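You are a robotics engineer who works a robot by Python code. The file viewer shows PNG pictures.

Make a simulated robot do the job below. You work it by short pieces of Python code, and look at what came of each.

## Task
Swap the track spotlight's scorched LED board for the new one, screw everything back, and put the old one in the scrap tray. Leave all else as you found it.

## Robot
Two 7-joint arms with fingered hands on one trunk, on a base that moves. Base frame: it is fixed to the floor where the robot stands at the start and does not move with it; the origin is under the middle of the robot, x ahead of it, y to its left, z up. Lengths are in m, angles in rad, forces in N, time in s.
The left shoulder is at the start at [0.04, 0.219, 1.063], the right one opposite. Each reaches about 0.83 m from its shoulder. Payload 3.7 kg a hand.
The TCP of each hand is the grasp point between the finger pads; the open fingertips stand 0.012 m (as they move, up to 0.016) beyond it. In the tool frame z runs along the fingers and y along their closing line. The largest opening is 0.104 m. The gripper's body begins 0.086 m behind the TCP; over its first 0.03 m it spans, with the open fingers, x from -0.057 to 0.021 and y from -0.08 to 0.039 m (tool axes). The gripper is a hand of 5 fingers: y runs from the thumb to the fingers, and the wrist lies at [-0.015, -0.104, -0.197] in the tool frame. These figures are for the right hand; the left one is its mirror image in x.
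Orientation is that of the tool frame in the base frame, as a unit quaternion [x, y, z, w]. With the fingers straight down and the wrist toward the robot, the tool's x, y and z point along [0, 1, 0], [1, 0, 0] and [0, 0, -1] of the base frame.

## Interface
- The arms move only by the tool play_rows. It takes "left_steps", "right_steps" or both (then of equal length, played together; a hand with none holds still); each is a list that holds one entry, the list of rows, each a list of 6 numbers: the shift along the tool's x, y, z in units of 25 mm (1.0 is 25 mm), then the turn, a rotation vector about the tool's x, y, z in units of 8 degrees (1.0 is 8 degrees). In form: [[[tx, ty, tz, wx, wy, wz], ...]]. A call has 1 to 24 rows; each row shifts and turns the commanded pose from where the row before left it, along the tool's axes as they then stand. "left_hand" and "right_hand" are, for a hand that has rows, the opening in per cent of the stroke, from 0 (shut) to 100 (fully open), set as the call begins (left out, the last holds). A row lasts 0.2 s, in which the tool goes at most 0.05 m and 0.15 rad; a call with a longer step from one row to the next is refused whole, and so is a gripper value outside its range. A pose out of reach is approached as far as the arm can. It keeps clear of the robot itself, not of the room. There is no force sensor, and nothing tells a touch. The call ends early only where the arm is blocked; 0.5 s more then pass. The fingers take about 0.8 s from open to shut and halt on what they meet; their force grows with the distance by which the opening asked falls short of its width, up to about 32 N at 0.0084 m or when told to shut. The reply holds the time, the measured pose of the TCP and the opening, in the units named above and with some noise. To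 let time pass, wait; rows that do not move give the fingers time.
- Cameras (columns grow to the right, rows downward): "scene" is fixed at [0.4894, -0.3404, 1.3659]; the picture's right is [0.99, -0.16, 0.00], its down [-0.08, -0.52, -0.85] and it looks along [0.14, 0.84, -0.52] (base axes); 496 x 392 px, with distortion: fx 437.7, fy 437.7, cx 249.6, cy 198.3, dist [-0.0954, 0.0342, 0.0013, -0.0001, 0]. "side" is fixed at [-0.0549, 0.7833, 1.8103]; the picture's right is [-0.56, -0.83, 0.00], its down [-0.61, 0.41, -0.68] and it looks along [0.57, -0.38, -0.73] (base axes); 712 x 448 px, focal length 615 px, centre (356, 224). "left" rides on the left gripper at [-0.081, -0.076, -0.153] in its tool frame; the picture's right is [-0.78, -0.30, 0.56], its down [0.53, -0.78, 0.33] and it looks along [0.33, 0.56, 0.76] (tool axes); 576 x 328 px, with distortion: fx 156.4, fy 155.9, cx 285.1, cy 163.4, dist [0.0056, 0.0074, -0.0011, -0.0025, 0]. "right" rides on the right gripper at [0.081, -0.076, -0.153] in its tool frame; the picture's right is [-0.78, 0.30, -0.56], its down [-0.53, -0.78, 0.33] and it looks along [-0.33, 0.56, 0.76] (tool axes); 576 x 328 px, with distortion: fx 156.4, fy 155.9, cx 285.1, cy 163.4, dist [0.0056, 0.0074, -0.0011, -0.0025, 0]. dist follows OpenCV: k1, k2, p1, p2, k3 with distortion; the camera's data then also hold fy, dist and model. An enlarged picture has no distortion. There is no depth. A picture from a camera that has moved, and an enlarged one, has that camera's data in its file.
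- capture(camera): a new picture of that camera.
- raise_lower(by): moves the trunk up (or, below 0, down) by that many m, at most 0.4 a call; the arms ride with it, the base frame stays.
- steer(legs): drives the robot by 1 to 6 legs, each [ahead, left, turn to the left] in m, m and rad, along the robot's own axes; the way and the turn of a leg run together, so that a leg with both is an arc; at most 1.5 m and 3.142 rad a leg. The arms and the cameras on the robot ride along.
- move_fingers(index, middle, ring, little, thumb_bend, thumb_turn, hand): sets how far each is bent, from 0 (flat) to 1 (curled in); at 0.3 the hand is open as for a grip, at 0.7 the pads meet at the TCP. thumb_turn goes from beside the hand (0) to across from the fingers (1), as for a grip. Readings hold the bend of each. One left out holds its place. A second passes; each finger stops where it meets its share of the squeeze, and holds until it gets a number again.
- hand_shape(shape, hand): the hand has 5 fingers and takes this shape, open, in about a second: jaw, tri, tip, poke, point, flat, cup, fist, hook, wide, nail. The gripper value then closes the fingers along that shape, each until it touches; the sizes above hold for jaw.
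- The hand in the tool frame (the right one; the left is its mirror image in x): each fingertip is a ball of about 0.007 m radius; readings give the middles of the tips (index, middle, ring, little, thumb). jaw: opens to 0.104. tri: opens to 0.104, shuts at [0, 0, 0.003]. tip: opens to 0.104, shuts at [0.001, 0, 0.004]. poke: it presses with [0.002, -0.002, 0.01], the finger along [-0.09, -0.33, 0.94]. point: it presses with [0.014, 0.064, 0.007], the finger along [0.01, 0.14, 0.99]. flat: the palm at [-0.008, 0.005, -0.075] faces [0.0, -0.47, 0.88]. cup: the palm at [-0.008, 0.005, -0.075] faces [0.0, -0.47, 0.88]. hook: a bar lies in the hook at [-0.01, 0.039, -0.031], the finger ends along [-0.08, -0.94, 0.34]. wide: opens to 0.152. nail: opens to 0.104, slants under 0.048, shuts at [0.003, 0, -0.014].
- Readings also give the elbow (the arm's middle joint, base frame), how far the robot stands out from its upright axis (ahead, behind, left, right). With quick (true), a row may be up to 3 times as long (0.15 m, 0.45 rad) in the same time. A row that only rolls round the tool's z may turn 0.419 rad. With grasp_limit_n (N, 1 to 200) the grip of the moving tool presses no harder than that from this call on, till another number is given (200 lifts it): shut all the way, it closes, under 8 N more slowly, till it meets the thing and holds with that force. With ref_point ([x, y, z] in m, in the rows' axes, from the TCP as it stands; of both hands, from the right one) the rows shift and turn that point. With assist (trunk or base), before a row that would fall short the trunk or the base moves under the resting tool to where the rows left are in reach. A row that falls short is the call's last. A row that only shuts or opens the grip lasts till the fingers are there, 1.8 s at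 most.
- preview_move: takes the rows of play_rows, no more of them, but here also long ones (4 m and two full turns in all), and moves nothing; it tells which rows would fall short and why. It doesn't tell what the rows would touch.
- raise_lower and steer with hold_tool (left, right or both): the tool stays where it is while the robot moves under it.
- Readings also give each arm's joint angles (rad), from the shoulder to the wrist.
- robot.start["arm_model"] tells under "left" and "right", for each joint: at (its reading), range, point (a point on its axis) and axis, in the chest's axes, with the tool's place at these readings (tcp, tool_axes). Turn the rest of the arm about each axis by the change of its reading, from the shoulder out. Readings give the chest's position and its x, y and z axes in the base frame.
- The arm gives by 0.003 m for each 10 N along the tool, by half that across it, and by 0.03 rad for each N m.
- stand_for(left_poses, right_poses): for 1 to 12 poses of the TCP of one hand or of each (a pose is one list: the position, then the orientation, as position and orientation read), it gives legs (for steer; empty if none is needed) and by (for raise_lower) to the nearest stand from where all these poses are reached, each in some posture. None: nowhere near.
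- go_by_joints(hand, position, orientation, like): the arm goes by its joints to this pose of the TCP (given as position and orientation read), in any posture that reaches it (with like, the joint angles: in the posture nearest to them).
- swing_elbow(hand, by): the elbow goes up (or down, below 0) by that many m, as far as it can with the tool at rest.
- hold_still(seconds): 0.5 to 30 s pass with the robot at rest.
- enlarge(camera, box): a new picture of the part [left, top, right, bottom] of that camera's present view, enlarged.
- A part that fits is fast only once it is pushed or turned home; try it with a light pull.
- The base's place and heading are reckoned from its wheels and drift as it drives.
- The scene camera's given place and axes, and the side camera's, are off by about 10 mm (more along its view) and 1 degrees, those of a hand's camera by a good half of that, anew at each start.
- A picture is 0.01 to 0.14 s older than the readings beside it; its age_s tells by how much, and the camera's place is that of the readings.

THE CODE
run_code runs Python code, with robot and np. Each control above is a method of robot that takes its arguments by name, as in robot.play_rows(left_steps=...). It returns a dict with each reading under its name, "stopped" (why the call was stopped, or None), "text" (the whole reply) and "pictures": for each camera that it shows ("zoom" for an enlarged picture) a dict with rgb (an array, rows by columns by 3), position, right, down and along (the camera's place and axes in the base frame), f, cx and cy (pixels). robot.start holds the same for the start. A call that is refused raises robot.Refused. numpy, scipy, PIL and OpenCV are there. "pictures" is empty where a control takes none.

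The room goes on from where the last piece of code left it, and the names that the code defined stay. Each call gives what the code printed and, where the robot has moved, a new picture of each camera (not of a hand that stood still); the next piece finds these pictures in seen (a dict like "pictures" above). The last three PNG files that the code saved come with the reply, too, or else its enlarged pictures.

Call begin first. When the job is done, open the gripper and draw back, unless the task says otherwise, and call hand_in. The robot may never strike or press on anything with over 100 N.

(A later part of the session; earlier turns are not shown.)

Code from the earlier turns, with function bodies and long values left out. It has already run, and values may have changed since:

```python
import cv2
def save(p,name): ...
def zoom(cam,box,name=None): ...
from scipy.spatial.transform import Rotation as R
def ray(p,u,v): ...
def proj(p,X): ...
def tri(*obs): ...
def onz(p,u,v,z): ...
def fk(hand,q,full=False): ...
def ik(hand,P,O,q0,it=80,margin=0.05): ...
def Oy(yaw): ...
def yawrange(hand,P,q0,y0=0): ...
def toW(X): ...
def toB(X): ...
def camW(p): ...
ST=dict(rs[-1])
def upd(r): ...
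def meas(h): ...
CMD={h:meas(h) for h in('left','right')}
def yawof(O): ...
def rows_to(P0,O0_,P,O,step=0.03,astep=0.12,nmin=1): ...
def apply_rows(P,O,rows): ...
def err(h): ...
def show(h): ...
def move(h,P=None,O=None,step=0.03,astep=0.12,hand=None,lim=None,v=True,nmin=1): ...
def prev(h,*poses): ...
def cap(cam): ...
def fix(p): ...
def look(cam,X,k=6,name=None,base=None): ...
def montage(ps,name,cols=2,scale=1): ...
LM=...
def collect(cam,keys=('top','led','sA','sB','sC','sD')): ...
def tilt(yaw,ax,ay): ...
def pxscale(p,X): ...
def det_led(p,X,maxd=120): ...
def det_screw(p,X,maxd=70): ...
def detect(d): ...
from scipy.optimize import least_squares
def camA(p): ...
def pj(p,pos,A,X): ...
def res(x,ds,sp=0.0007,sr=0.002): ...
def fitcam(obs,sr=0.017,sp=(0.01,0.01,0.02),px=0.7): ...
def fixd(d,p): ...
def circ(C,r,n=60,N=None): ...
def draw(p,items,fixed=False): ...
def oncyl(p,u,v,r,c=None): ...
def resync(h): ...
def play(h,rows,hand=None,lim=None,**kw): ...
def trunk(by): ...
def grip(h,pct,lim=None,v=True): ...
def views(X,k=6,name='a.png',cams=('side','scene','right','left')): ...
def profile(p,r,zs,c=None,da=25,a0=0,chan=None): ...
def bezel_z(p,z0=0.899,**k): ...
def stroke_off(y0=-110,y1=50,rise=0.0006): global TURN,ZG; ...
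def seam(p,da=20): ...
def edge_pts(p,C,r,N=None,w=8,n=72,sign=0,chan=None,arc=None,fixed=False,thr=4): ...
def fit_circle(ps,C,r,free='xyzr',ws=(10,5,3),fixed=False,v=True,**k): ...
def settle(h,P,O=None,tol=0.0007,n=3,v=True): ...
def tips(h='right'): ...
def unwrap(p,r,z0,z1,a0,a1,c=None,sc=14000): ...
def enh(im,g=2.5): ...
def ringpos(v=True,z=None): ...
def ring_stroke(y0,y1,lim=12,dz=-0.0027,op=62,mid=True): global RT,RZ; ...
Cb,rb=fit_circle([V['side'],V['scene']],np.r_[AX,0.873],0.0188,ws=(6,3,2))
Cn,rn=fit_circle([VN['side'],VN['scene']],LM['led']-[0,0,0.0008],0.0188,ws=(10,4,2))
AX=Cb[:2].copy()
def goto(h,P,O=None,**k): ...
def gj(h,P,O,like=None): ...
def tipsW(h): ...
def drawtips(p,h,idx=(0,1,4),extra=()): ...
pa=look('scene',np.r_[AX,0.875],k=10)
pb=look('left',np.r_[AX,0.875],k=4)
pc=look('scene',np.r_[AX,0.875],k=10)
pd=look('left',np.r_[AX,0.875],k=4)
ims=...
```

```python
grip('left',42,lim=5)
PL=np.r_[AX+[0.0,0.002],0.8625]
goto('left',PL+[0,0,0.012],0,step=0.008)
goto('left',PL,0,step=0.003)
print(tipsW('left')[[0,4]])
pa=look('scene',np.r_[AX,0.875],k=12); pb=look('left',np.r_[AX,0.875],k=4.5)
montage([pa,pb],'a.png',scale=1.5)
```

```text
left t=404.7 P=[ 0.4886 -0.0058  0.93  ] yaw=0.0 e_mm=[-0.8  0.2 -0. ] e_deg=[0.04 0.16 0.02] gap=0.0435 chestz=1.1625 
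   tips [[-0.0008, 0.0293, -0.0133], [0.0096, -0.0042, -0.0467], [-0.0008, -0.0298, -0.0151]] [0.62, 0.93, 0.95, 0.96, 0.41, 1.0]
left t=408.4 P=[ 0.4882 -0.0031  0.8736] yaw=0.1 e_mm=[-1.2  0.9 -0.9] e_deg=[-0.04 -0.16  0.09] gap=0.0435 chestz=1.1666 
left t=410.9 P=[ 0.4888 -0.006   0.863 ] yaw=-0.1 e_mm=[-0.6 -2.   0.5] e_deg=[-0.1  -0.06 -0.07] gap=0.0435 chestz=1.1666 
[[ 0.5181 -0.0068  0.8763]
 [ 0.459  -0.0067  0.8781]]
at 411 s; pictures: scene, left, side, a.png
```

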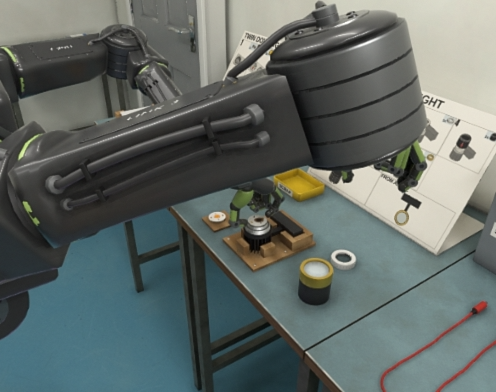

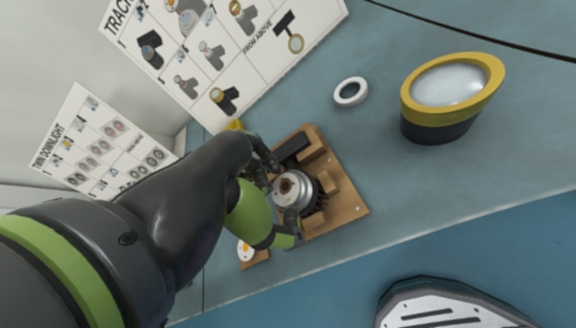

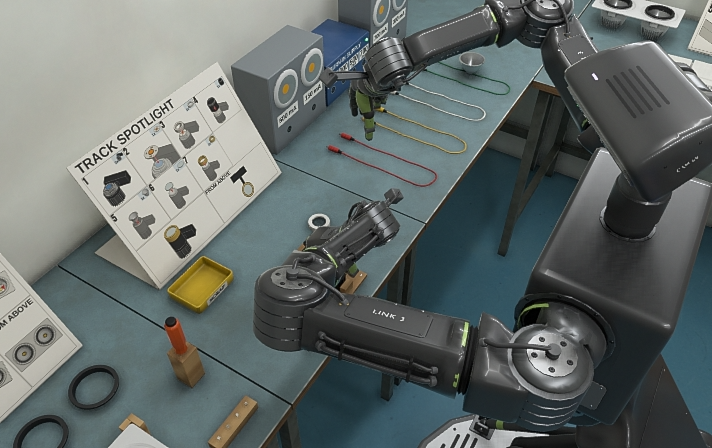

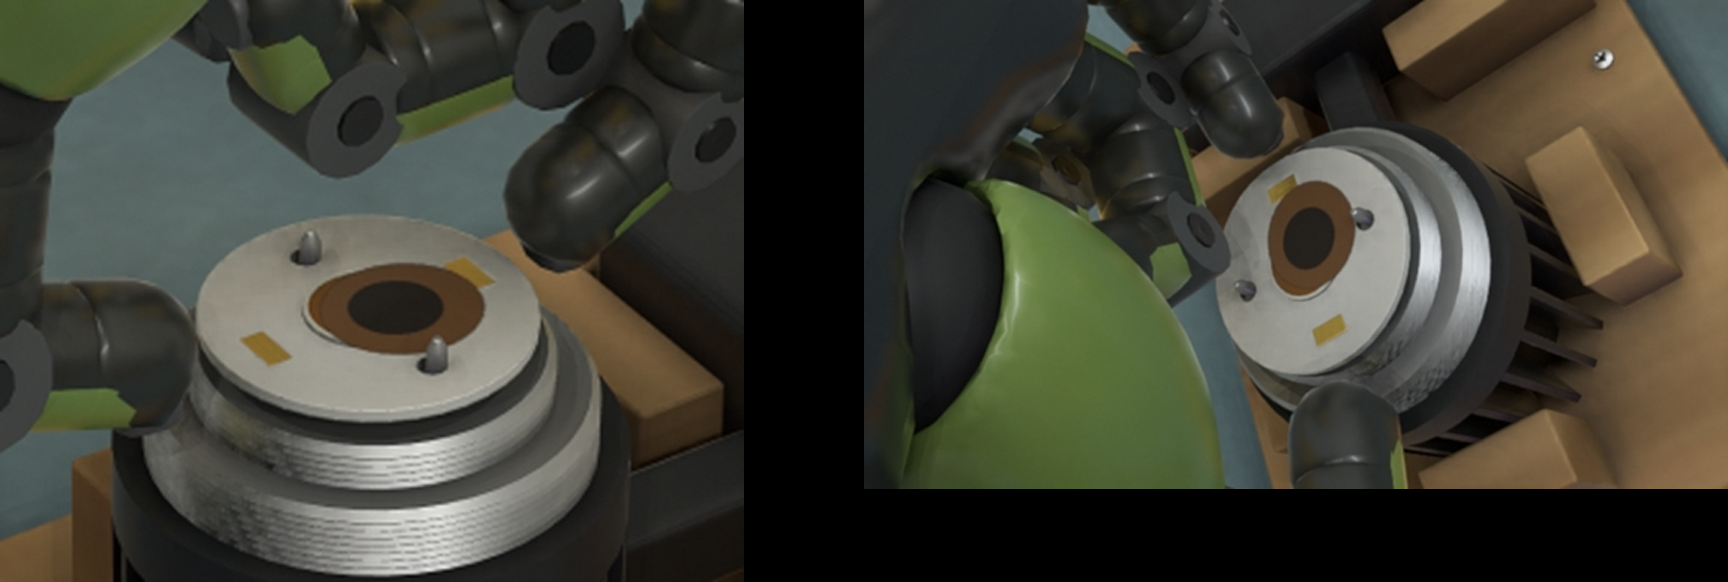

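```python
def ony(p,u,v,y):
    o,d=ray(fix(p),u,v); return o+d*(y-o[1])/d[1]
for y in(-0.0085,-0.0105,-0.012): print(y,ony(pa,93,291,y),ony(pa,377,181.5,y))
print(tri((fix(pa),366,133),(fix(pb),(1243-864)/1.5,118/1.5)))
pz=look('scene',np.r_[AX+[-0.022,0],0.873],k=24); pz2=look('scene',np.r_[AX+[0.022,0],0.873],k=24)
montage([pz,pz2],'a.png',scale=1.4)
```

```text
-0.0085 [ 0.4572 -0.0085  0.8698] [ 0.5139 -0.0085  0.8705]
-0.0105 [ 0.456  -0.0105  0.8715] [ 0.5124 -0.0105  0.8722]
-0.012 [ 0.455  -0.012   0.8728] [ 0.5113 -0.012   0.8734]
(array([ 0.5123, -0.008 ,  0.881 ]), [0.0007231755227897668, 0.0007231755227899915])
at 411 s; pictures: a.png
```

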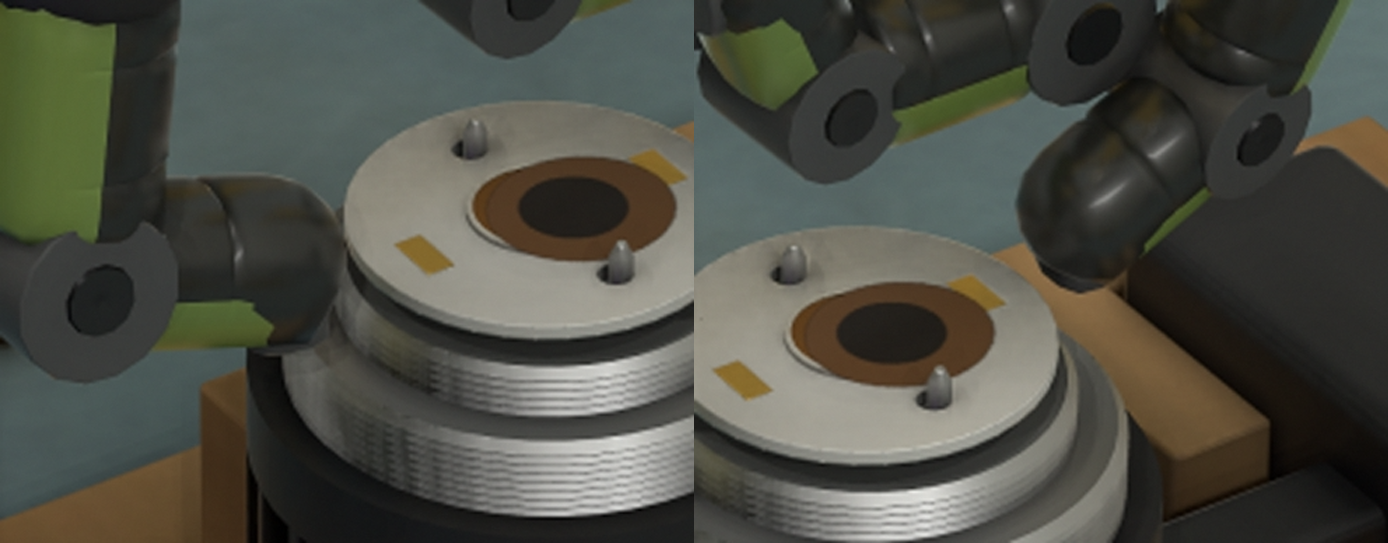

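```python
resync('left'); move('left',np.r_[AX+[0.0,0.0015],0.8603],0,step=0.001)
pa=look('scene',np.r_[AX,0.875],k=14)
grip('left',0,lim=5); upd(robot.hold_still(seconds=0.8)); show('left'); print(tips('left'),tipsW('left')[[0,4]])
pc=look('scene',np.r_[AX,0.875],k=14); pb=look('left',np.r_[AX,0.875],k=5)
montage([pa,pc,pb],'a.png',scale=1.3)
```

```text
left t=412.2 P=[ 0.4884 -0.0021  0.8578] yaw=0.1 e_mm=[-0.9  2.4 -2.5] e_deg=[-0.   -0.    0.09] gap=0.0435 chestz=1.1666 
left t=413.7 P=[ 0.4876 -0.0021  0.8611] yaw=0.1 e_mm=[-1.7  2.3  0.8] e_deg=[-0.   -0.    0.09] gap=0.0346 chestz=1.1666 
   tips [[-0.0018, 0.0237, -0.0151], [0.0089, -0.004, -0.0509], [-0.0015, -0.0227, -0.0154]] [0.69, 0.95, 0.97, 0.98, 0.5, 1.0]
left t=414.5 P=[ 0.4873 -0.0022  0.8616] yaw=-0.1 e_mm=[-2.1  2.3  1.3] e_deg=[-0.04 -0.16 -0.07] gap=0.0334 chestz=1.1666 
[[-0.0021, 0.0258, -0.0141], [0.0084, -0.0032, -0.0566], [-0.0016, -0.0221, -0.0155]] [[ 0.513  -0.0043  0.8758]
 [ 0.4651 -0.0037  0.877 ]]
at 414 s; pictures: scene, left, side, a.png
```

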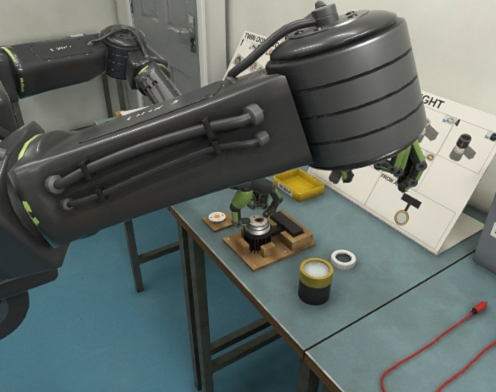

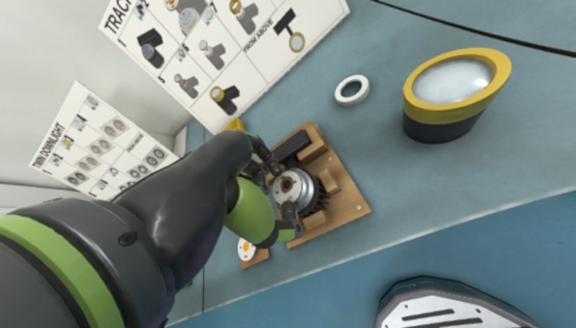

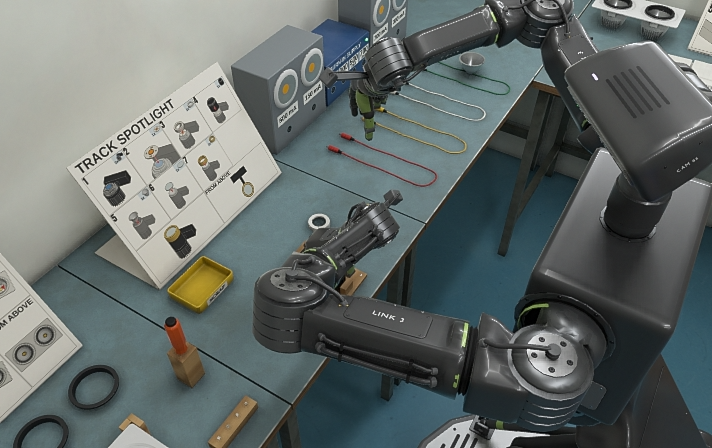

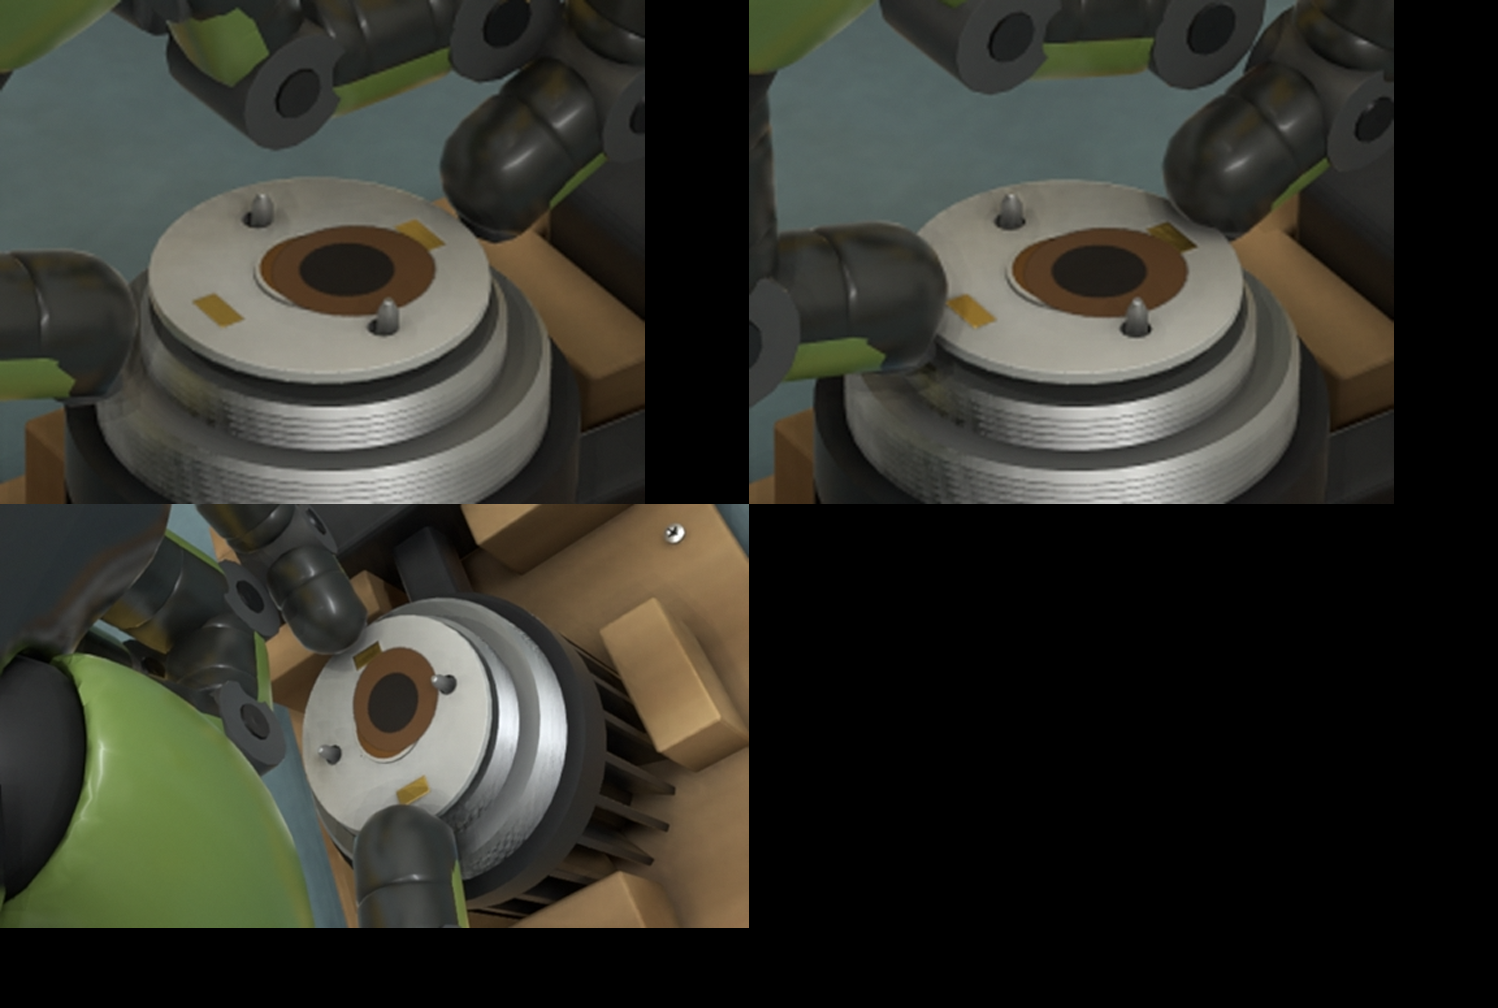

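```python
ims=[]
for dz in(0.003,0.002,0.002):
    move('left',CMD['left'][0]+[0,0,dz],step=0.001); print(tipsW('left')[[0,4]])
    ims.append(look('scene',np.r_[AX,0.875],k=14))
ims.append(look('left',np.r_[AX,0.875],k=5))
montage(ims,'a.png',scale=1.3)
```

```text
left t=415.6 P=[ 0.4878 -0.0032  0.8629] yaw=-0.1 e_mm=[-1.6  1.3 -0.4] e_deg=[-0.04 -0.16 -0.07] gap=0.0328 chestz=1.1642 
[[ 0.5135 -0.0053  0.8771]
 [ 0.4656 -0.0048  0.8783]]
left t=416.1 P=[ 0.487  -0.0018  0.864 ] yaw=-0.1 e_mm=[-2.4  2.6 -1.3] e_deg=[ 0.06 -0.1  -0.07] gap=0.0331 chestz=1.1642 
[[ 0.5128 -0.004   0.8781]
 [ 0.4649 -0.0034  0.8795]]
left t=417.0 P=[ 0.4878 -0.0017  0.8669] yaw=-0.1 e_mm=[-1.5  2.8 -0.4] e_deg=[ 0.06 -0.1  -0.07] gap=0.0331 chestz=1.1642 
[[ 0.5136 -0.0038  0.881 ]
 [ 0.4657 -0.0033  0.8824]]
at 417 s; pictures: scene, left, side, a.png
```

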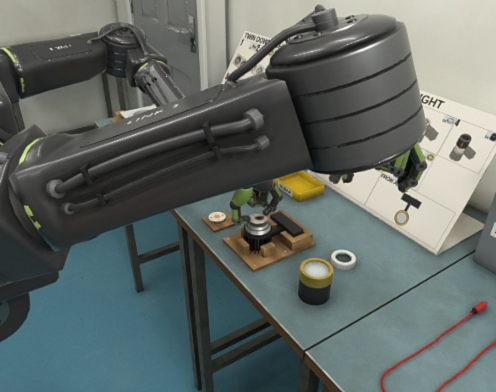

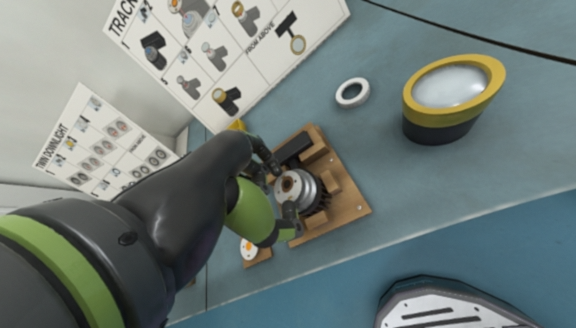

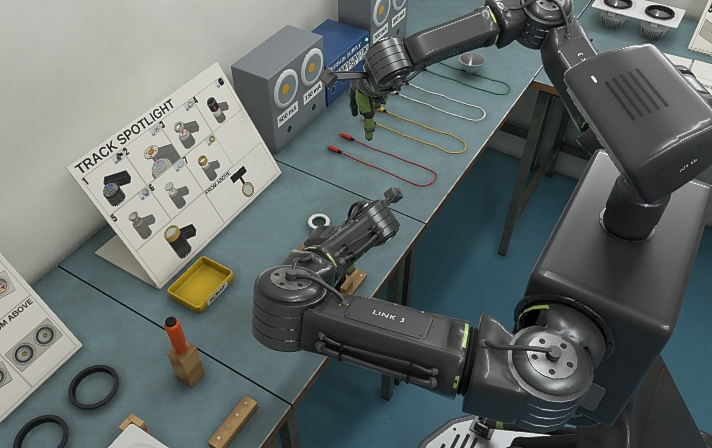

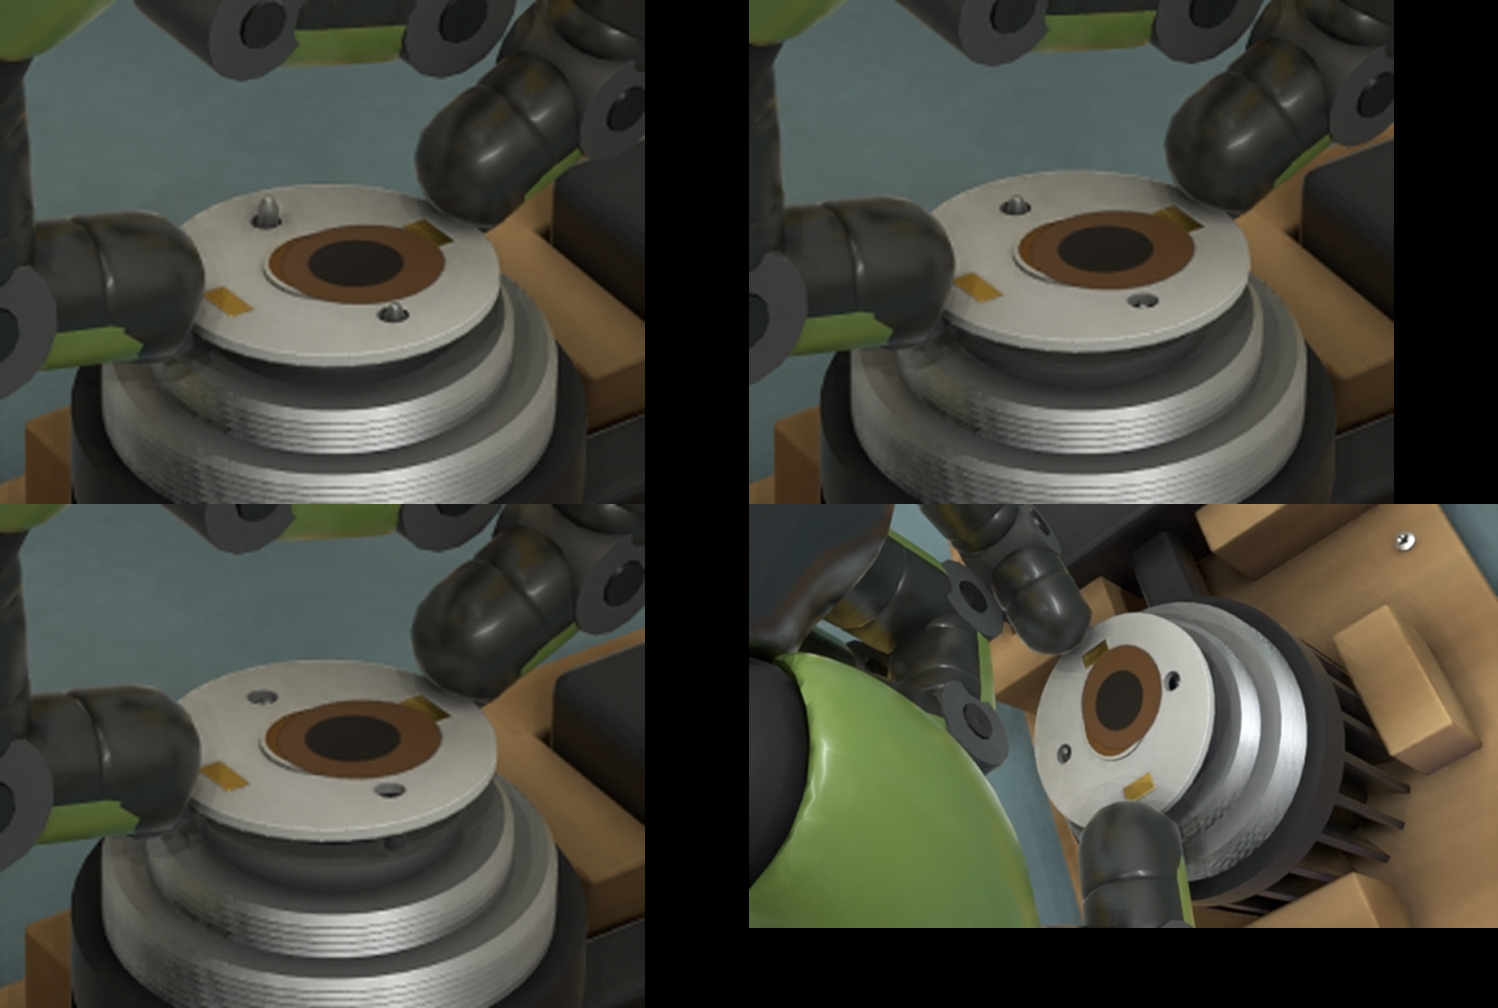

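```python
move('left',CMD['left'][0]+[0,0,0.015],step=0.003)
move('left',CMD['left'][0]+[0,0,0.03],step=0.008)
pa=look('scene',meas('left')[0]+[0,0,0.01],k=12); pb=look('left',meas('left')[0]+[0,0,0.01],k=5)
move('left',[0.45,0.33,0.93],0,step=0.015)
pc=look('left',meas('left')[0]+[0,0,0.01],k=5)
montage([pa,pb,pc],'b.png')
V=views(np.r_[AX,0.868],14,cams=('side','scene'))
```

```text
left t=418.5 P=[ 0.488  -0.0012  0.8805] yaw=-0.1 e_mm=[-1.3  3.3 -1.8] e_deg=[-0.   -0.   -0.07] gap=0.0331 chestz=1.1642 
left t=419.8 P=[ 0.4883 -0.0026  0.9114] yaw=-0.1 e_mm=[-1.1  1.8 -0.9] e_deg=[ 0.06 -0.1  -0.07] gap=0.0324 chestz=1.1642 
left t=425.5 P=[0.4472 0.3321 0.9299] yaw=-0.1 e_mm=[-2.8  2.1 -0.1] e_deg=[-0.1  -0.06 -0.07] gap=0.0321 chestz=1.1653
at 425 s; pictures: scene, left, side, b.png, a.png
```

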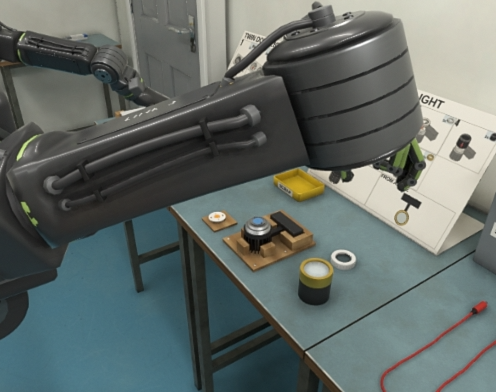

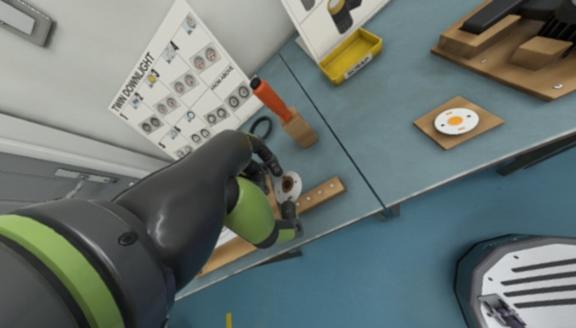

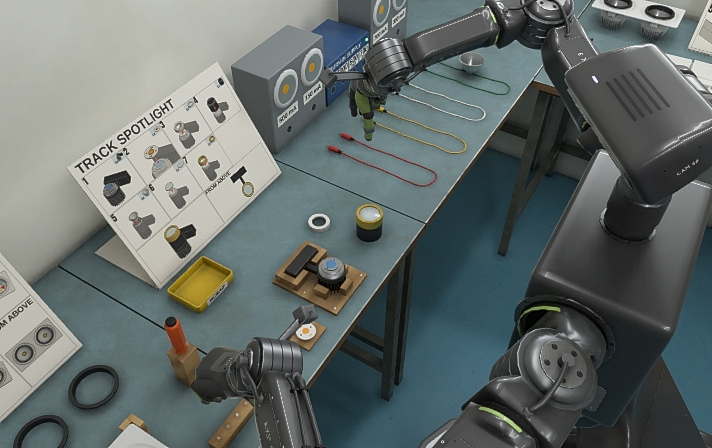

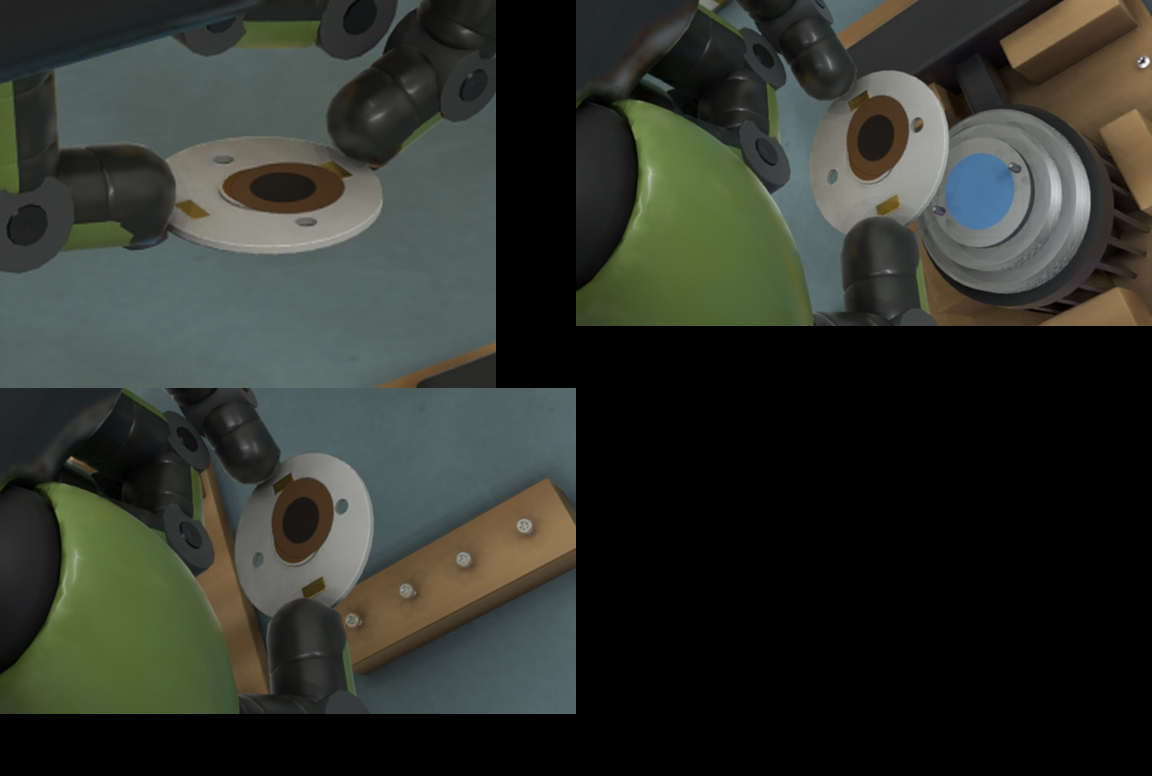

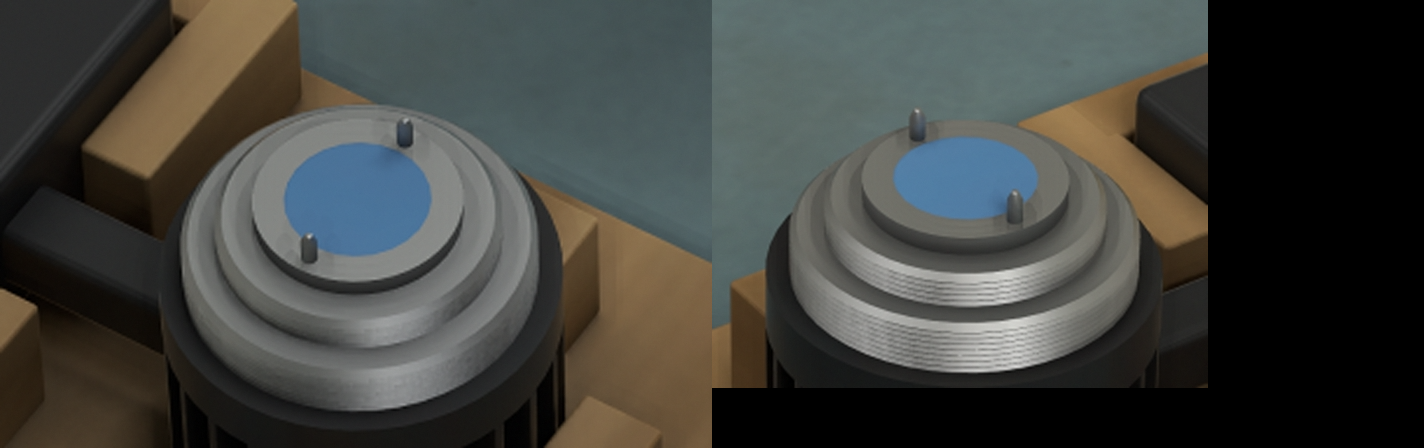

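```python
VS=V
upd(robot.hold_still(seconds=2.0)); show('left')
pd=look('left',meas('left')[0]+[0,0,0.01],k=5)
def fit_disc(ps,C,r,rv=(0,0),ws=(10,5,3),fixed=False,v=True,free=None,**k):
    # centre and tilt of a disc of known radius
    ps=[p if fixed else fix(p) for p in ps]; x=np.r_[C,rv]; arcs=k.pop('arcs',[None]*len(ps))
    for w in ws:
        N=R.from_rotvec([x[3],x[4],0]).as_matrix()
        E=[edge_pts(p,x[:3],r,N=N,w=w,fixed=True,arc=a,**k) for p,a in zip(ps,arcs)]
        rays=[np.array([ray(p,*uv)[1] for uv in e]).reshape(-1,3) for p,e in zip(ps,E)]
        xi=x.copy()
        def f(y):
            n=R.from_rotvec([y[3],y[4],0]).as_matrix()[:,2];o=[]
            for p,d in zip(ps,rays):
                X=p['position']+d*(((y[:3]-p['position'])@n)/(d@n))[:,None]
                o.append((np.linalg.norm(X-y[:3],axis=1)-r)*1000)
            return np.concatenate(o+[(y[:3]-xi[:3])*20])
        s=least_squares(f,x,loss='cauchy',f_scale=0.12,x_scale=[1e-3]*3+[0.05]*2); x=s.x
    if v: print('disc',x[:3].round(5),'tilt',np.degrees(x[3:]).round(1),'n',[len(e) for e in E],'med',np.median(np.abs(s.fun)).round(3))
    return x[:3],x[3:]
ims=[]
for p in(pb,pc,pd):
    q=fix(p); uv={id(pb):(303,151),id(pc):(305,153),id(pd):(305,153)}[id(p)]
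    C0=onz(q,*uv,q['position'][2]-0.142)
    C,rv=fit_disc([p],C0,0.019,rv=(-0.25,0),ws=(14,8,4,3),sign=-1)
    ims.append(draw(p,[circ(C,0.019,N=R.from_rotvec([*rv,0]).as_matrix())]))
montage(ims,'a.png')
```

```text
left t=427.5 P=[0.4471 0.3322 0.93  ] yaw=-0.1 e_mm=[-2.9  2.2 -0. ] e_deg=[-0.04 -0.16 -0.07] gap=0.032 chestz=1.1653 
disc [ 0.4874 -0.0079  0.924 ] tilt [-1.6  1. ] n [47] med 0.054
disc [0.4481 0.3263 0.9434] tilt [-2.3  1.3] n [56] med 0.048
disc [0.4483 0.3264 0.9433] tilt [-2.7  1.4] n [57] med 0.026
at 427 s; pictures: scene, side, a.png
```

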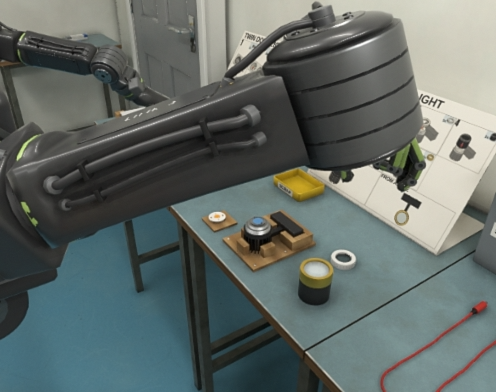

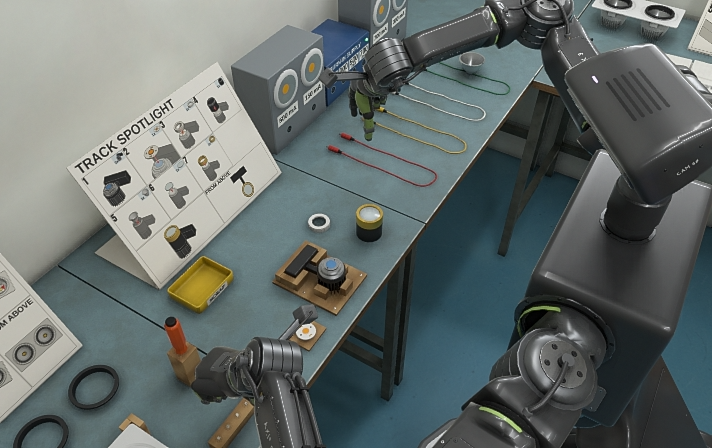

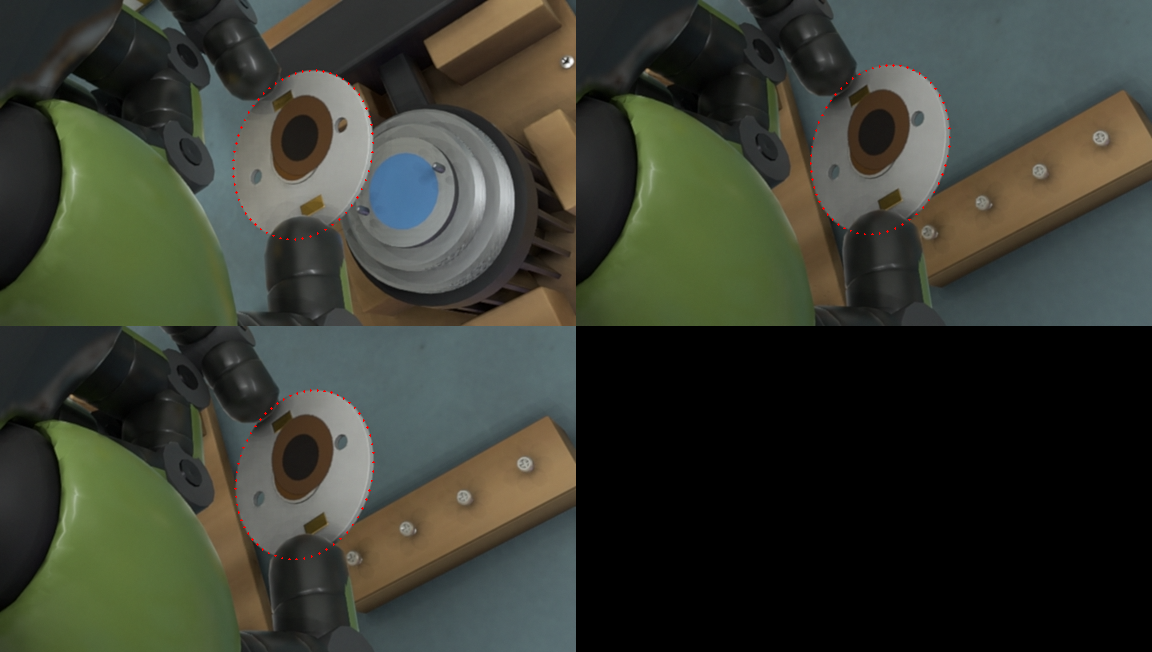

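```python
OP=np.array([0.49,0.225])
move('left',np.r_[OP,0.90],0,step=0.012)
move('left',np.r_[OP,0.81],0,step=0.01)
move('left',np.r_[OP,0.799],0,step=0.003)
pa=look('scene',np.r_[OP,0.81],k=12); pb=look('left',np.r_[OP,0.81],k=5)
montage([pa,pb],'a.png',scale=1.3); print(tipsW('left')[[0,4]])
```

```text
left t=430.4 P=[0.4885 0.2257 0.8992] yaw=-0.1 e_mm=[-1.5  0.7 -0.8] e_deg=[-0.1  -0.06 -0.07] gap=0.032 chestz=1.1609 
left t=432.7 P=[0.4902 0.2266 0.8078] yaw=-0.1 e_mm=[ 0.2  1.6 -2.2] e_deg=[-0.04 -0.16 -0.07] gap=0.0318 chestz=1.159 
left t=433.7 P=[0.4893 0.2252 0.7982] yaw=0.1 e_mm=[-0.7  0.2 -0.8] e_deg=[-0.1  -0.06  0.09] gap=0.0318 chestz=1.159 
[[0.5132 0.2227 0.8129]
 [0.467  0.2244 0.8131]]
at 434 s; pictures: scene, left, side, a.png
```

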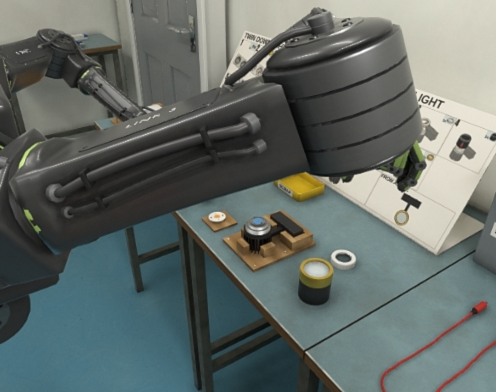

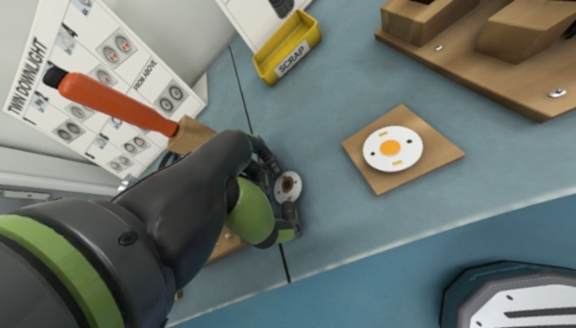

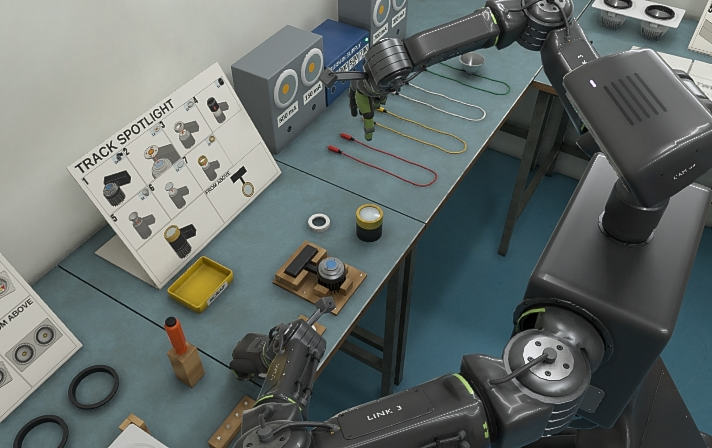

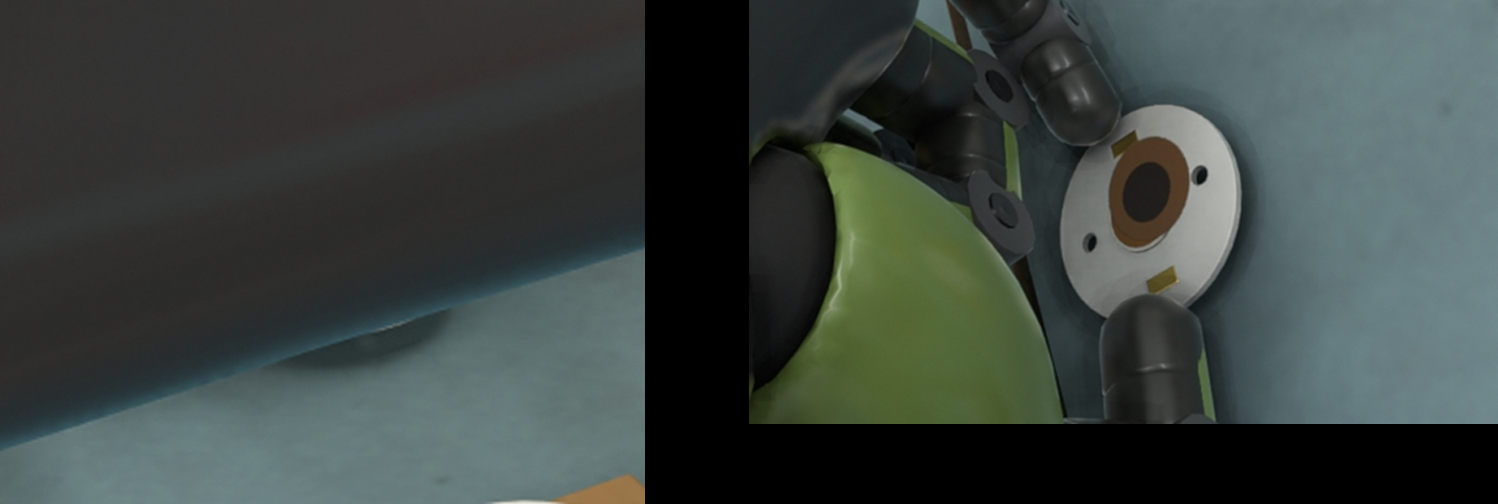

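```python
for z in(0.797,0.795,0.7935):
    move('left',np.r_[OP,z],0,step=0.001); print(tipsW('left')[[0,4]])
grip('left',43); PO_set=meas('left')
move('left',np.r_[OP,0.83],0,step=0.006)
pb=look('left',np.r_[OP,0.805],k=4)
move('left',np.r_[OP,0.93],0,step=0.02)
move('left',[0.41,0.40,1.0],0)
montage([pb,look('side',np.r_[OP,0.805],k=10)],'a.png')
```

```text
left t=434.6 P=[0.4894 0.2259 0.7965] yaw=0.1 e_mm=[-0.6  0.9 -0.5] e_deg=[-0.1  -0.06  0.09] gap=0.0318 chestz=1.159 
[[0.5133 0.2233 0.8112]
 [0.4671 0.2251 0.8114]]
left t=435.0 P=[0.4893 0.2255 0.7943] yaw=0.1 e_mm=[-0.7  0.5 -0.7] e_deg=[-0.1  -0.06  0.09] gap=0.0317 chestz=1.159 
[[0.5132 0.2229 0.809 ]
 [0.4671 0.2233 0.8093]]
left t=435.7 P=[0.4888 0.2254 0.7931] yaw=0.1 e_mm=[-1.2  0.4 -0.4] e_deg=[-0.13 -0.22  0.09] gap=0.0317 chestz=1.159 
[[0.5127 0.2229 0.8079]
 [0.4666 0.2233 0.808 ]]
left t=437.0 P=[0.489  0.2251 0.7931] yaw=-0.1 e_mm=[-1.   0.1 -0.4] e_deg=[-0.04 -0.16 -0.07] gap=0.0456 chestz=1.159 
   tips [[-0.0016, 0.032, -0.0137], [0.0084, -0.0046, -0.0483], [-0.0011, -0.0301, -0.0149]] [0.59, 0.93, 0.95, 0.97, 0.4, 1.0]
left t=438.8 P=[0.4883 0.2271 0.829 ] yaw=0.1 e_mm=[-1.7  2.1 -1. ] e_deg=[-0.04 -0.16  0.09] gap=0.044 chestz=1.1645 
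left t=440.3 P=[0.4907 0.2268 0.9292] yaw=0.1 e_mm=[ 0.7  1.8 -0.8] e_deg=[-0.04 -0.16  0.09] gap=0.044 chestz=1.1633 
left t=442.2 P=[0.4086 0.4029 1.0001] yaw=-0.1 e_mm=[-1.4  2.9  0.1] e_deg=[-0.19 -0.12 -0.07] gap=0.044 chestz=1.1611
at 442 s; pictures: scene, left, side, a.png
```

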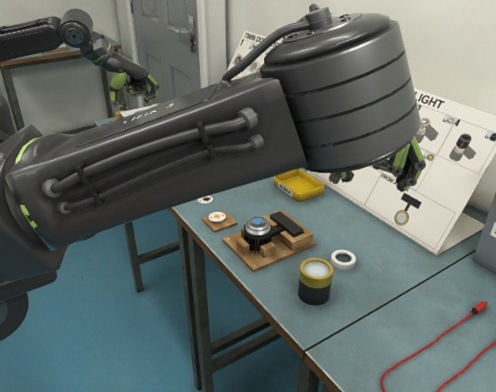

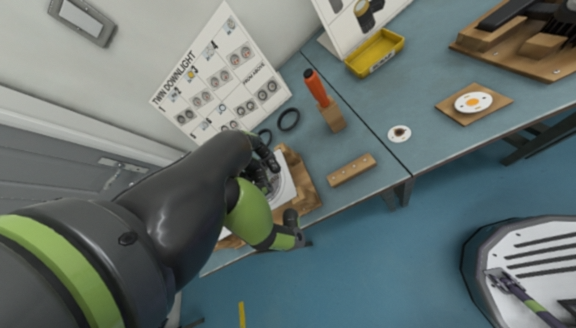

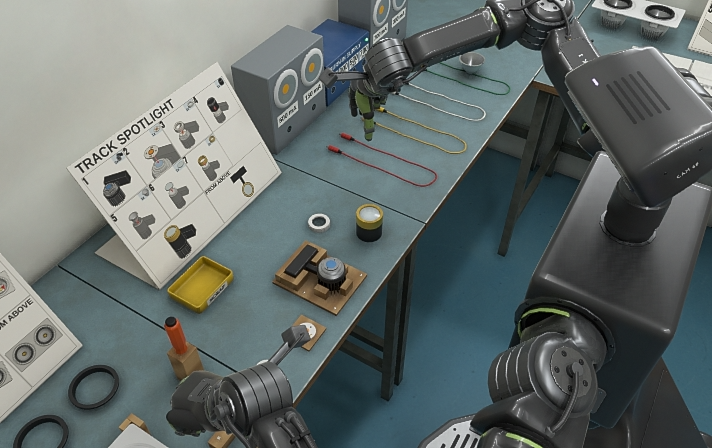

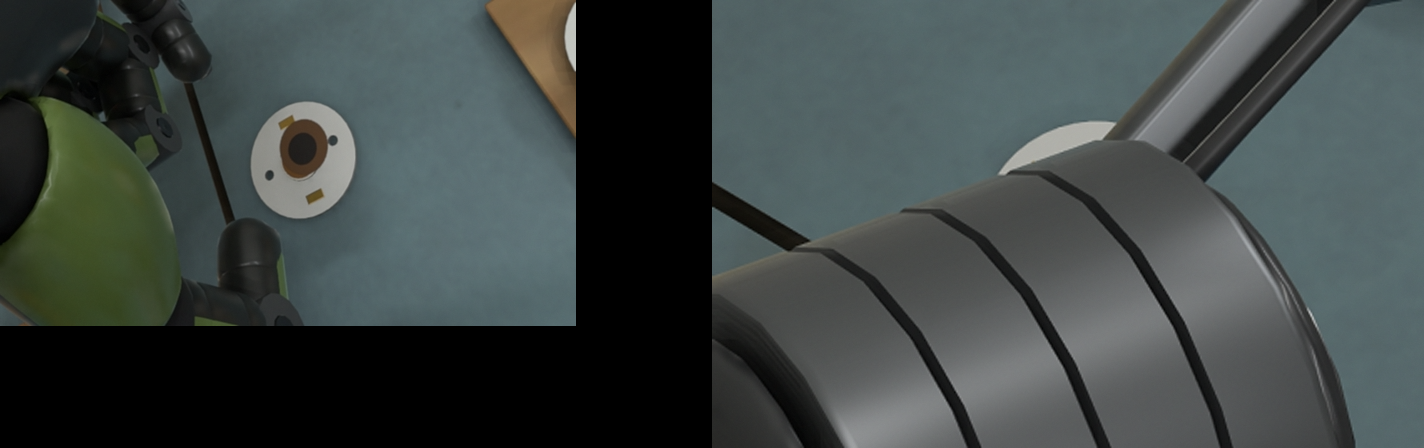

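```python
move('left',[0.37,0.47,1.0],0)
upd(robot.hand_shape(shape='nail',hand='right'))
resync('right')
move('right',[0.50,-0.05,1.0],-20,hand=43,lim=5)
VN=views(LM['led'],16,name='b.png',cams=('side','scene'))
Cn,rn=fit_circle([VN['side']],Cn,0.019,free='xy',ws=(6,3,2))
def holes(p,C,ang,N=None,fixed=False,rad=0.0125):
    # dark-hole centres near the predicted places, put on the board's top plane
    q=p if fixed else fix(p); N=np.eye(3) if N is None else N; n=N[:,2]; out=[]
    for s in(1,-1):
        X=C+N@np.array([np.cos(np.radians(ang)),np.sin(np.radians(ang)),0])*rad*s
        for w in(0.0012,0.0005,0.0003):
            e=edge_pts(q,X,0.00175,N=N,w=max(2,round(w*pxscale(q,X))),n=36,sign=1,fixed=True,thr=2)
            d=np.array([ray(q,*uv)[1] for uv in e]); Y=q['position']+d*(((C-q['position'])@n)/(d@n))[:,None]
            sol=least_squares(lambda t:(np.linalg.norm(Y-(X+N[:,:2]@t),axis=1)-0.00175)*1000,[0,0],loss='cauchy',f_scale=0.1,x_scale=1e-3)
            X=X+N[:,:2]@sol.x
        out.append(X)
    a,b=out; return a,b,np.degrees(np.arctan2(*(a-b)[1::-1]))
h1=onz(fix(VN['side']),276,286,Cn[2]);h2=onz(fix(VN['side']),431,161,Cn[2]); a0=np.degrees(np.arctan2(*(h1-h2)[1::-1]));print(h1,h2,a0)
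ha,hb,ANG=holes(VN['side'],Cn,a0); print(ha,hb,ANG,np.linalg.norm(ha-hb))
P1=tri((fix(VS['side']),309,233),(fix(VS['scene']),917-712,109));P2=tri((fix(VS['side']),405,118),(fix(VS['scene']),1015-712,191));print(P1,P2)
print('pin angle',np.degrees(np.arctan2(*(P1[0]-P2[0])[1::-1])))
```

```text
left t=443.9 P=[0.3696 0.4698 0.9978] yaw=0.1 e_mm=[-0.4 -0.2 -2.2] e_deg=[0.   0.   0.09] gap=0.044 chestz=1.1645 
right t=447.4 P=[ 0.5015 -0.0532  1.0004] yaw=-20.0 e_mm=[ 1.5 -3.2  0.4] e_deg=[-0.11 -0.04 -0.04] gap=0.0444 chestz=1.1632 
circle [0.4667 0.1211 0.8186] 0.019 n [72] med mm 0.033
[0.4696 0.1332 0.8186] [0.4637 0.109  0.8186] 76.31996497106441
[0.4697 0.1332 0.8186] [0.4637 0.1089 0.8186] 76.15015677957375 0.02498208745426483
(array([0.4895, 0.0052, 0.8768]), [0.00012317624794519342, 0.00012317624794519027]) (array([ 0.4895, -0.0197,  0.8767]), [4.577575949430235e-05, 4.577575949453494e-05])
pin angle 89.85289007118186
at 447 s; pictures: scene, right, left, side, b.png
```

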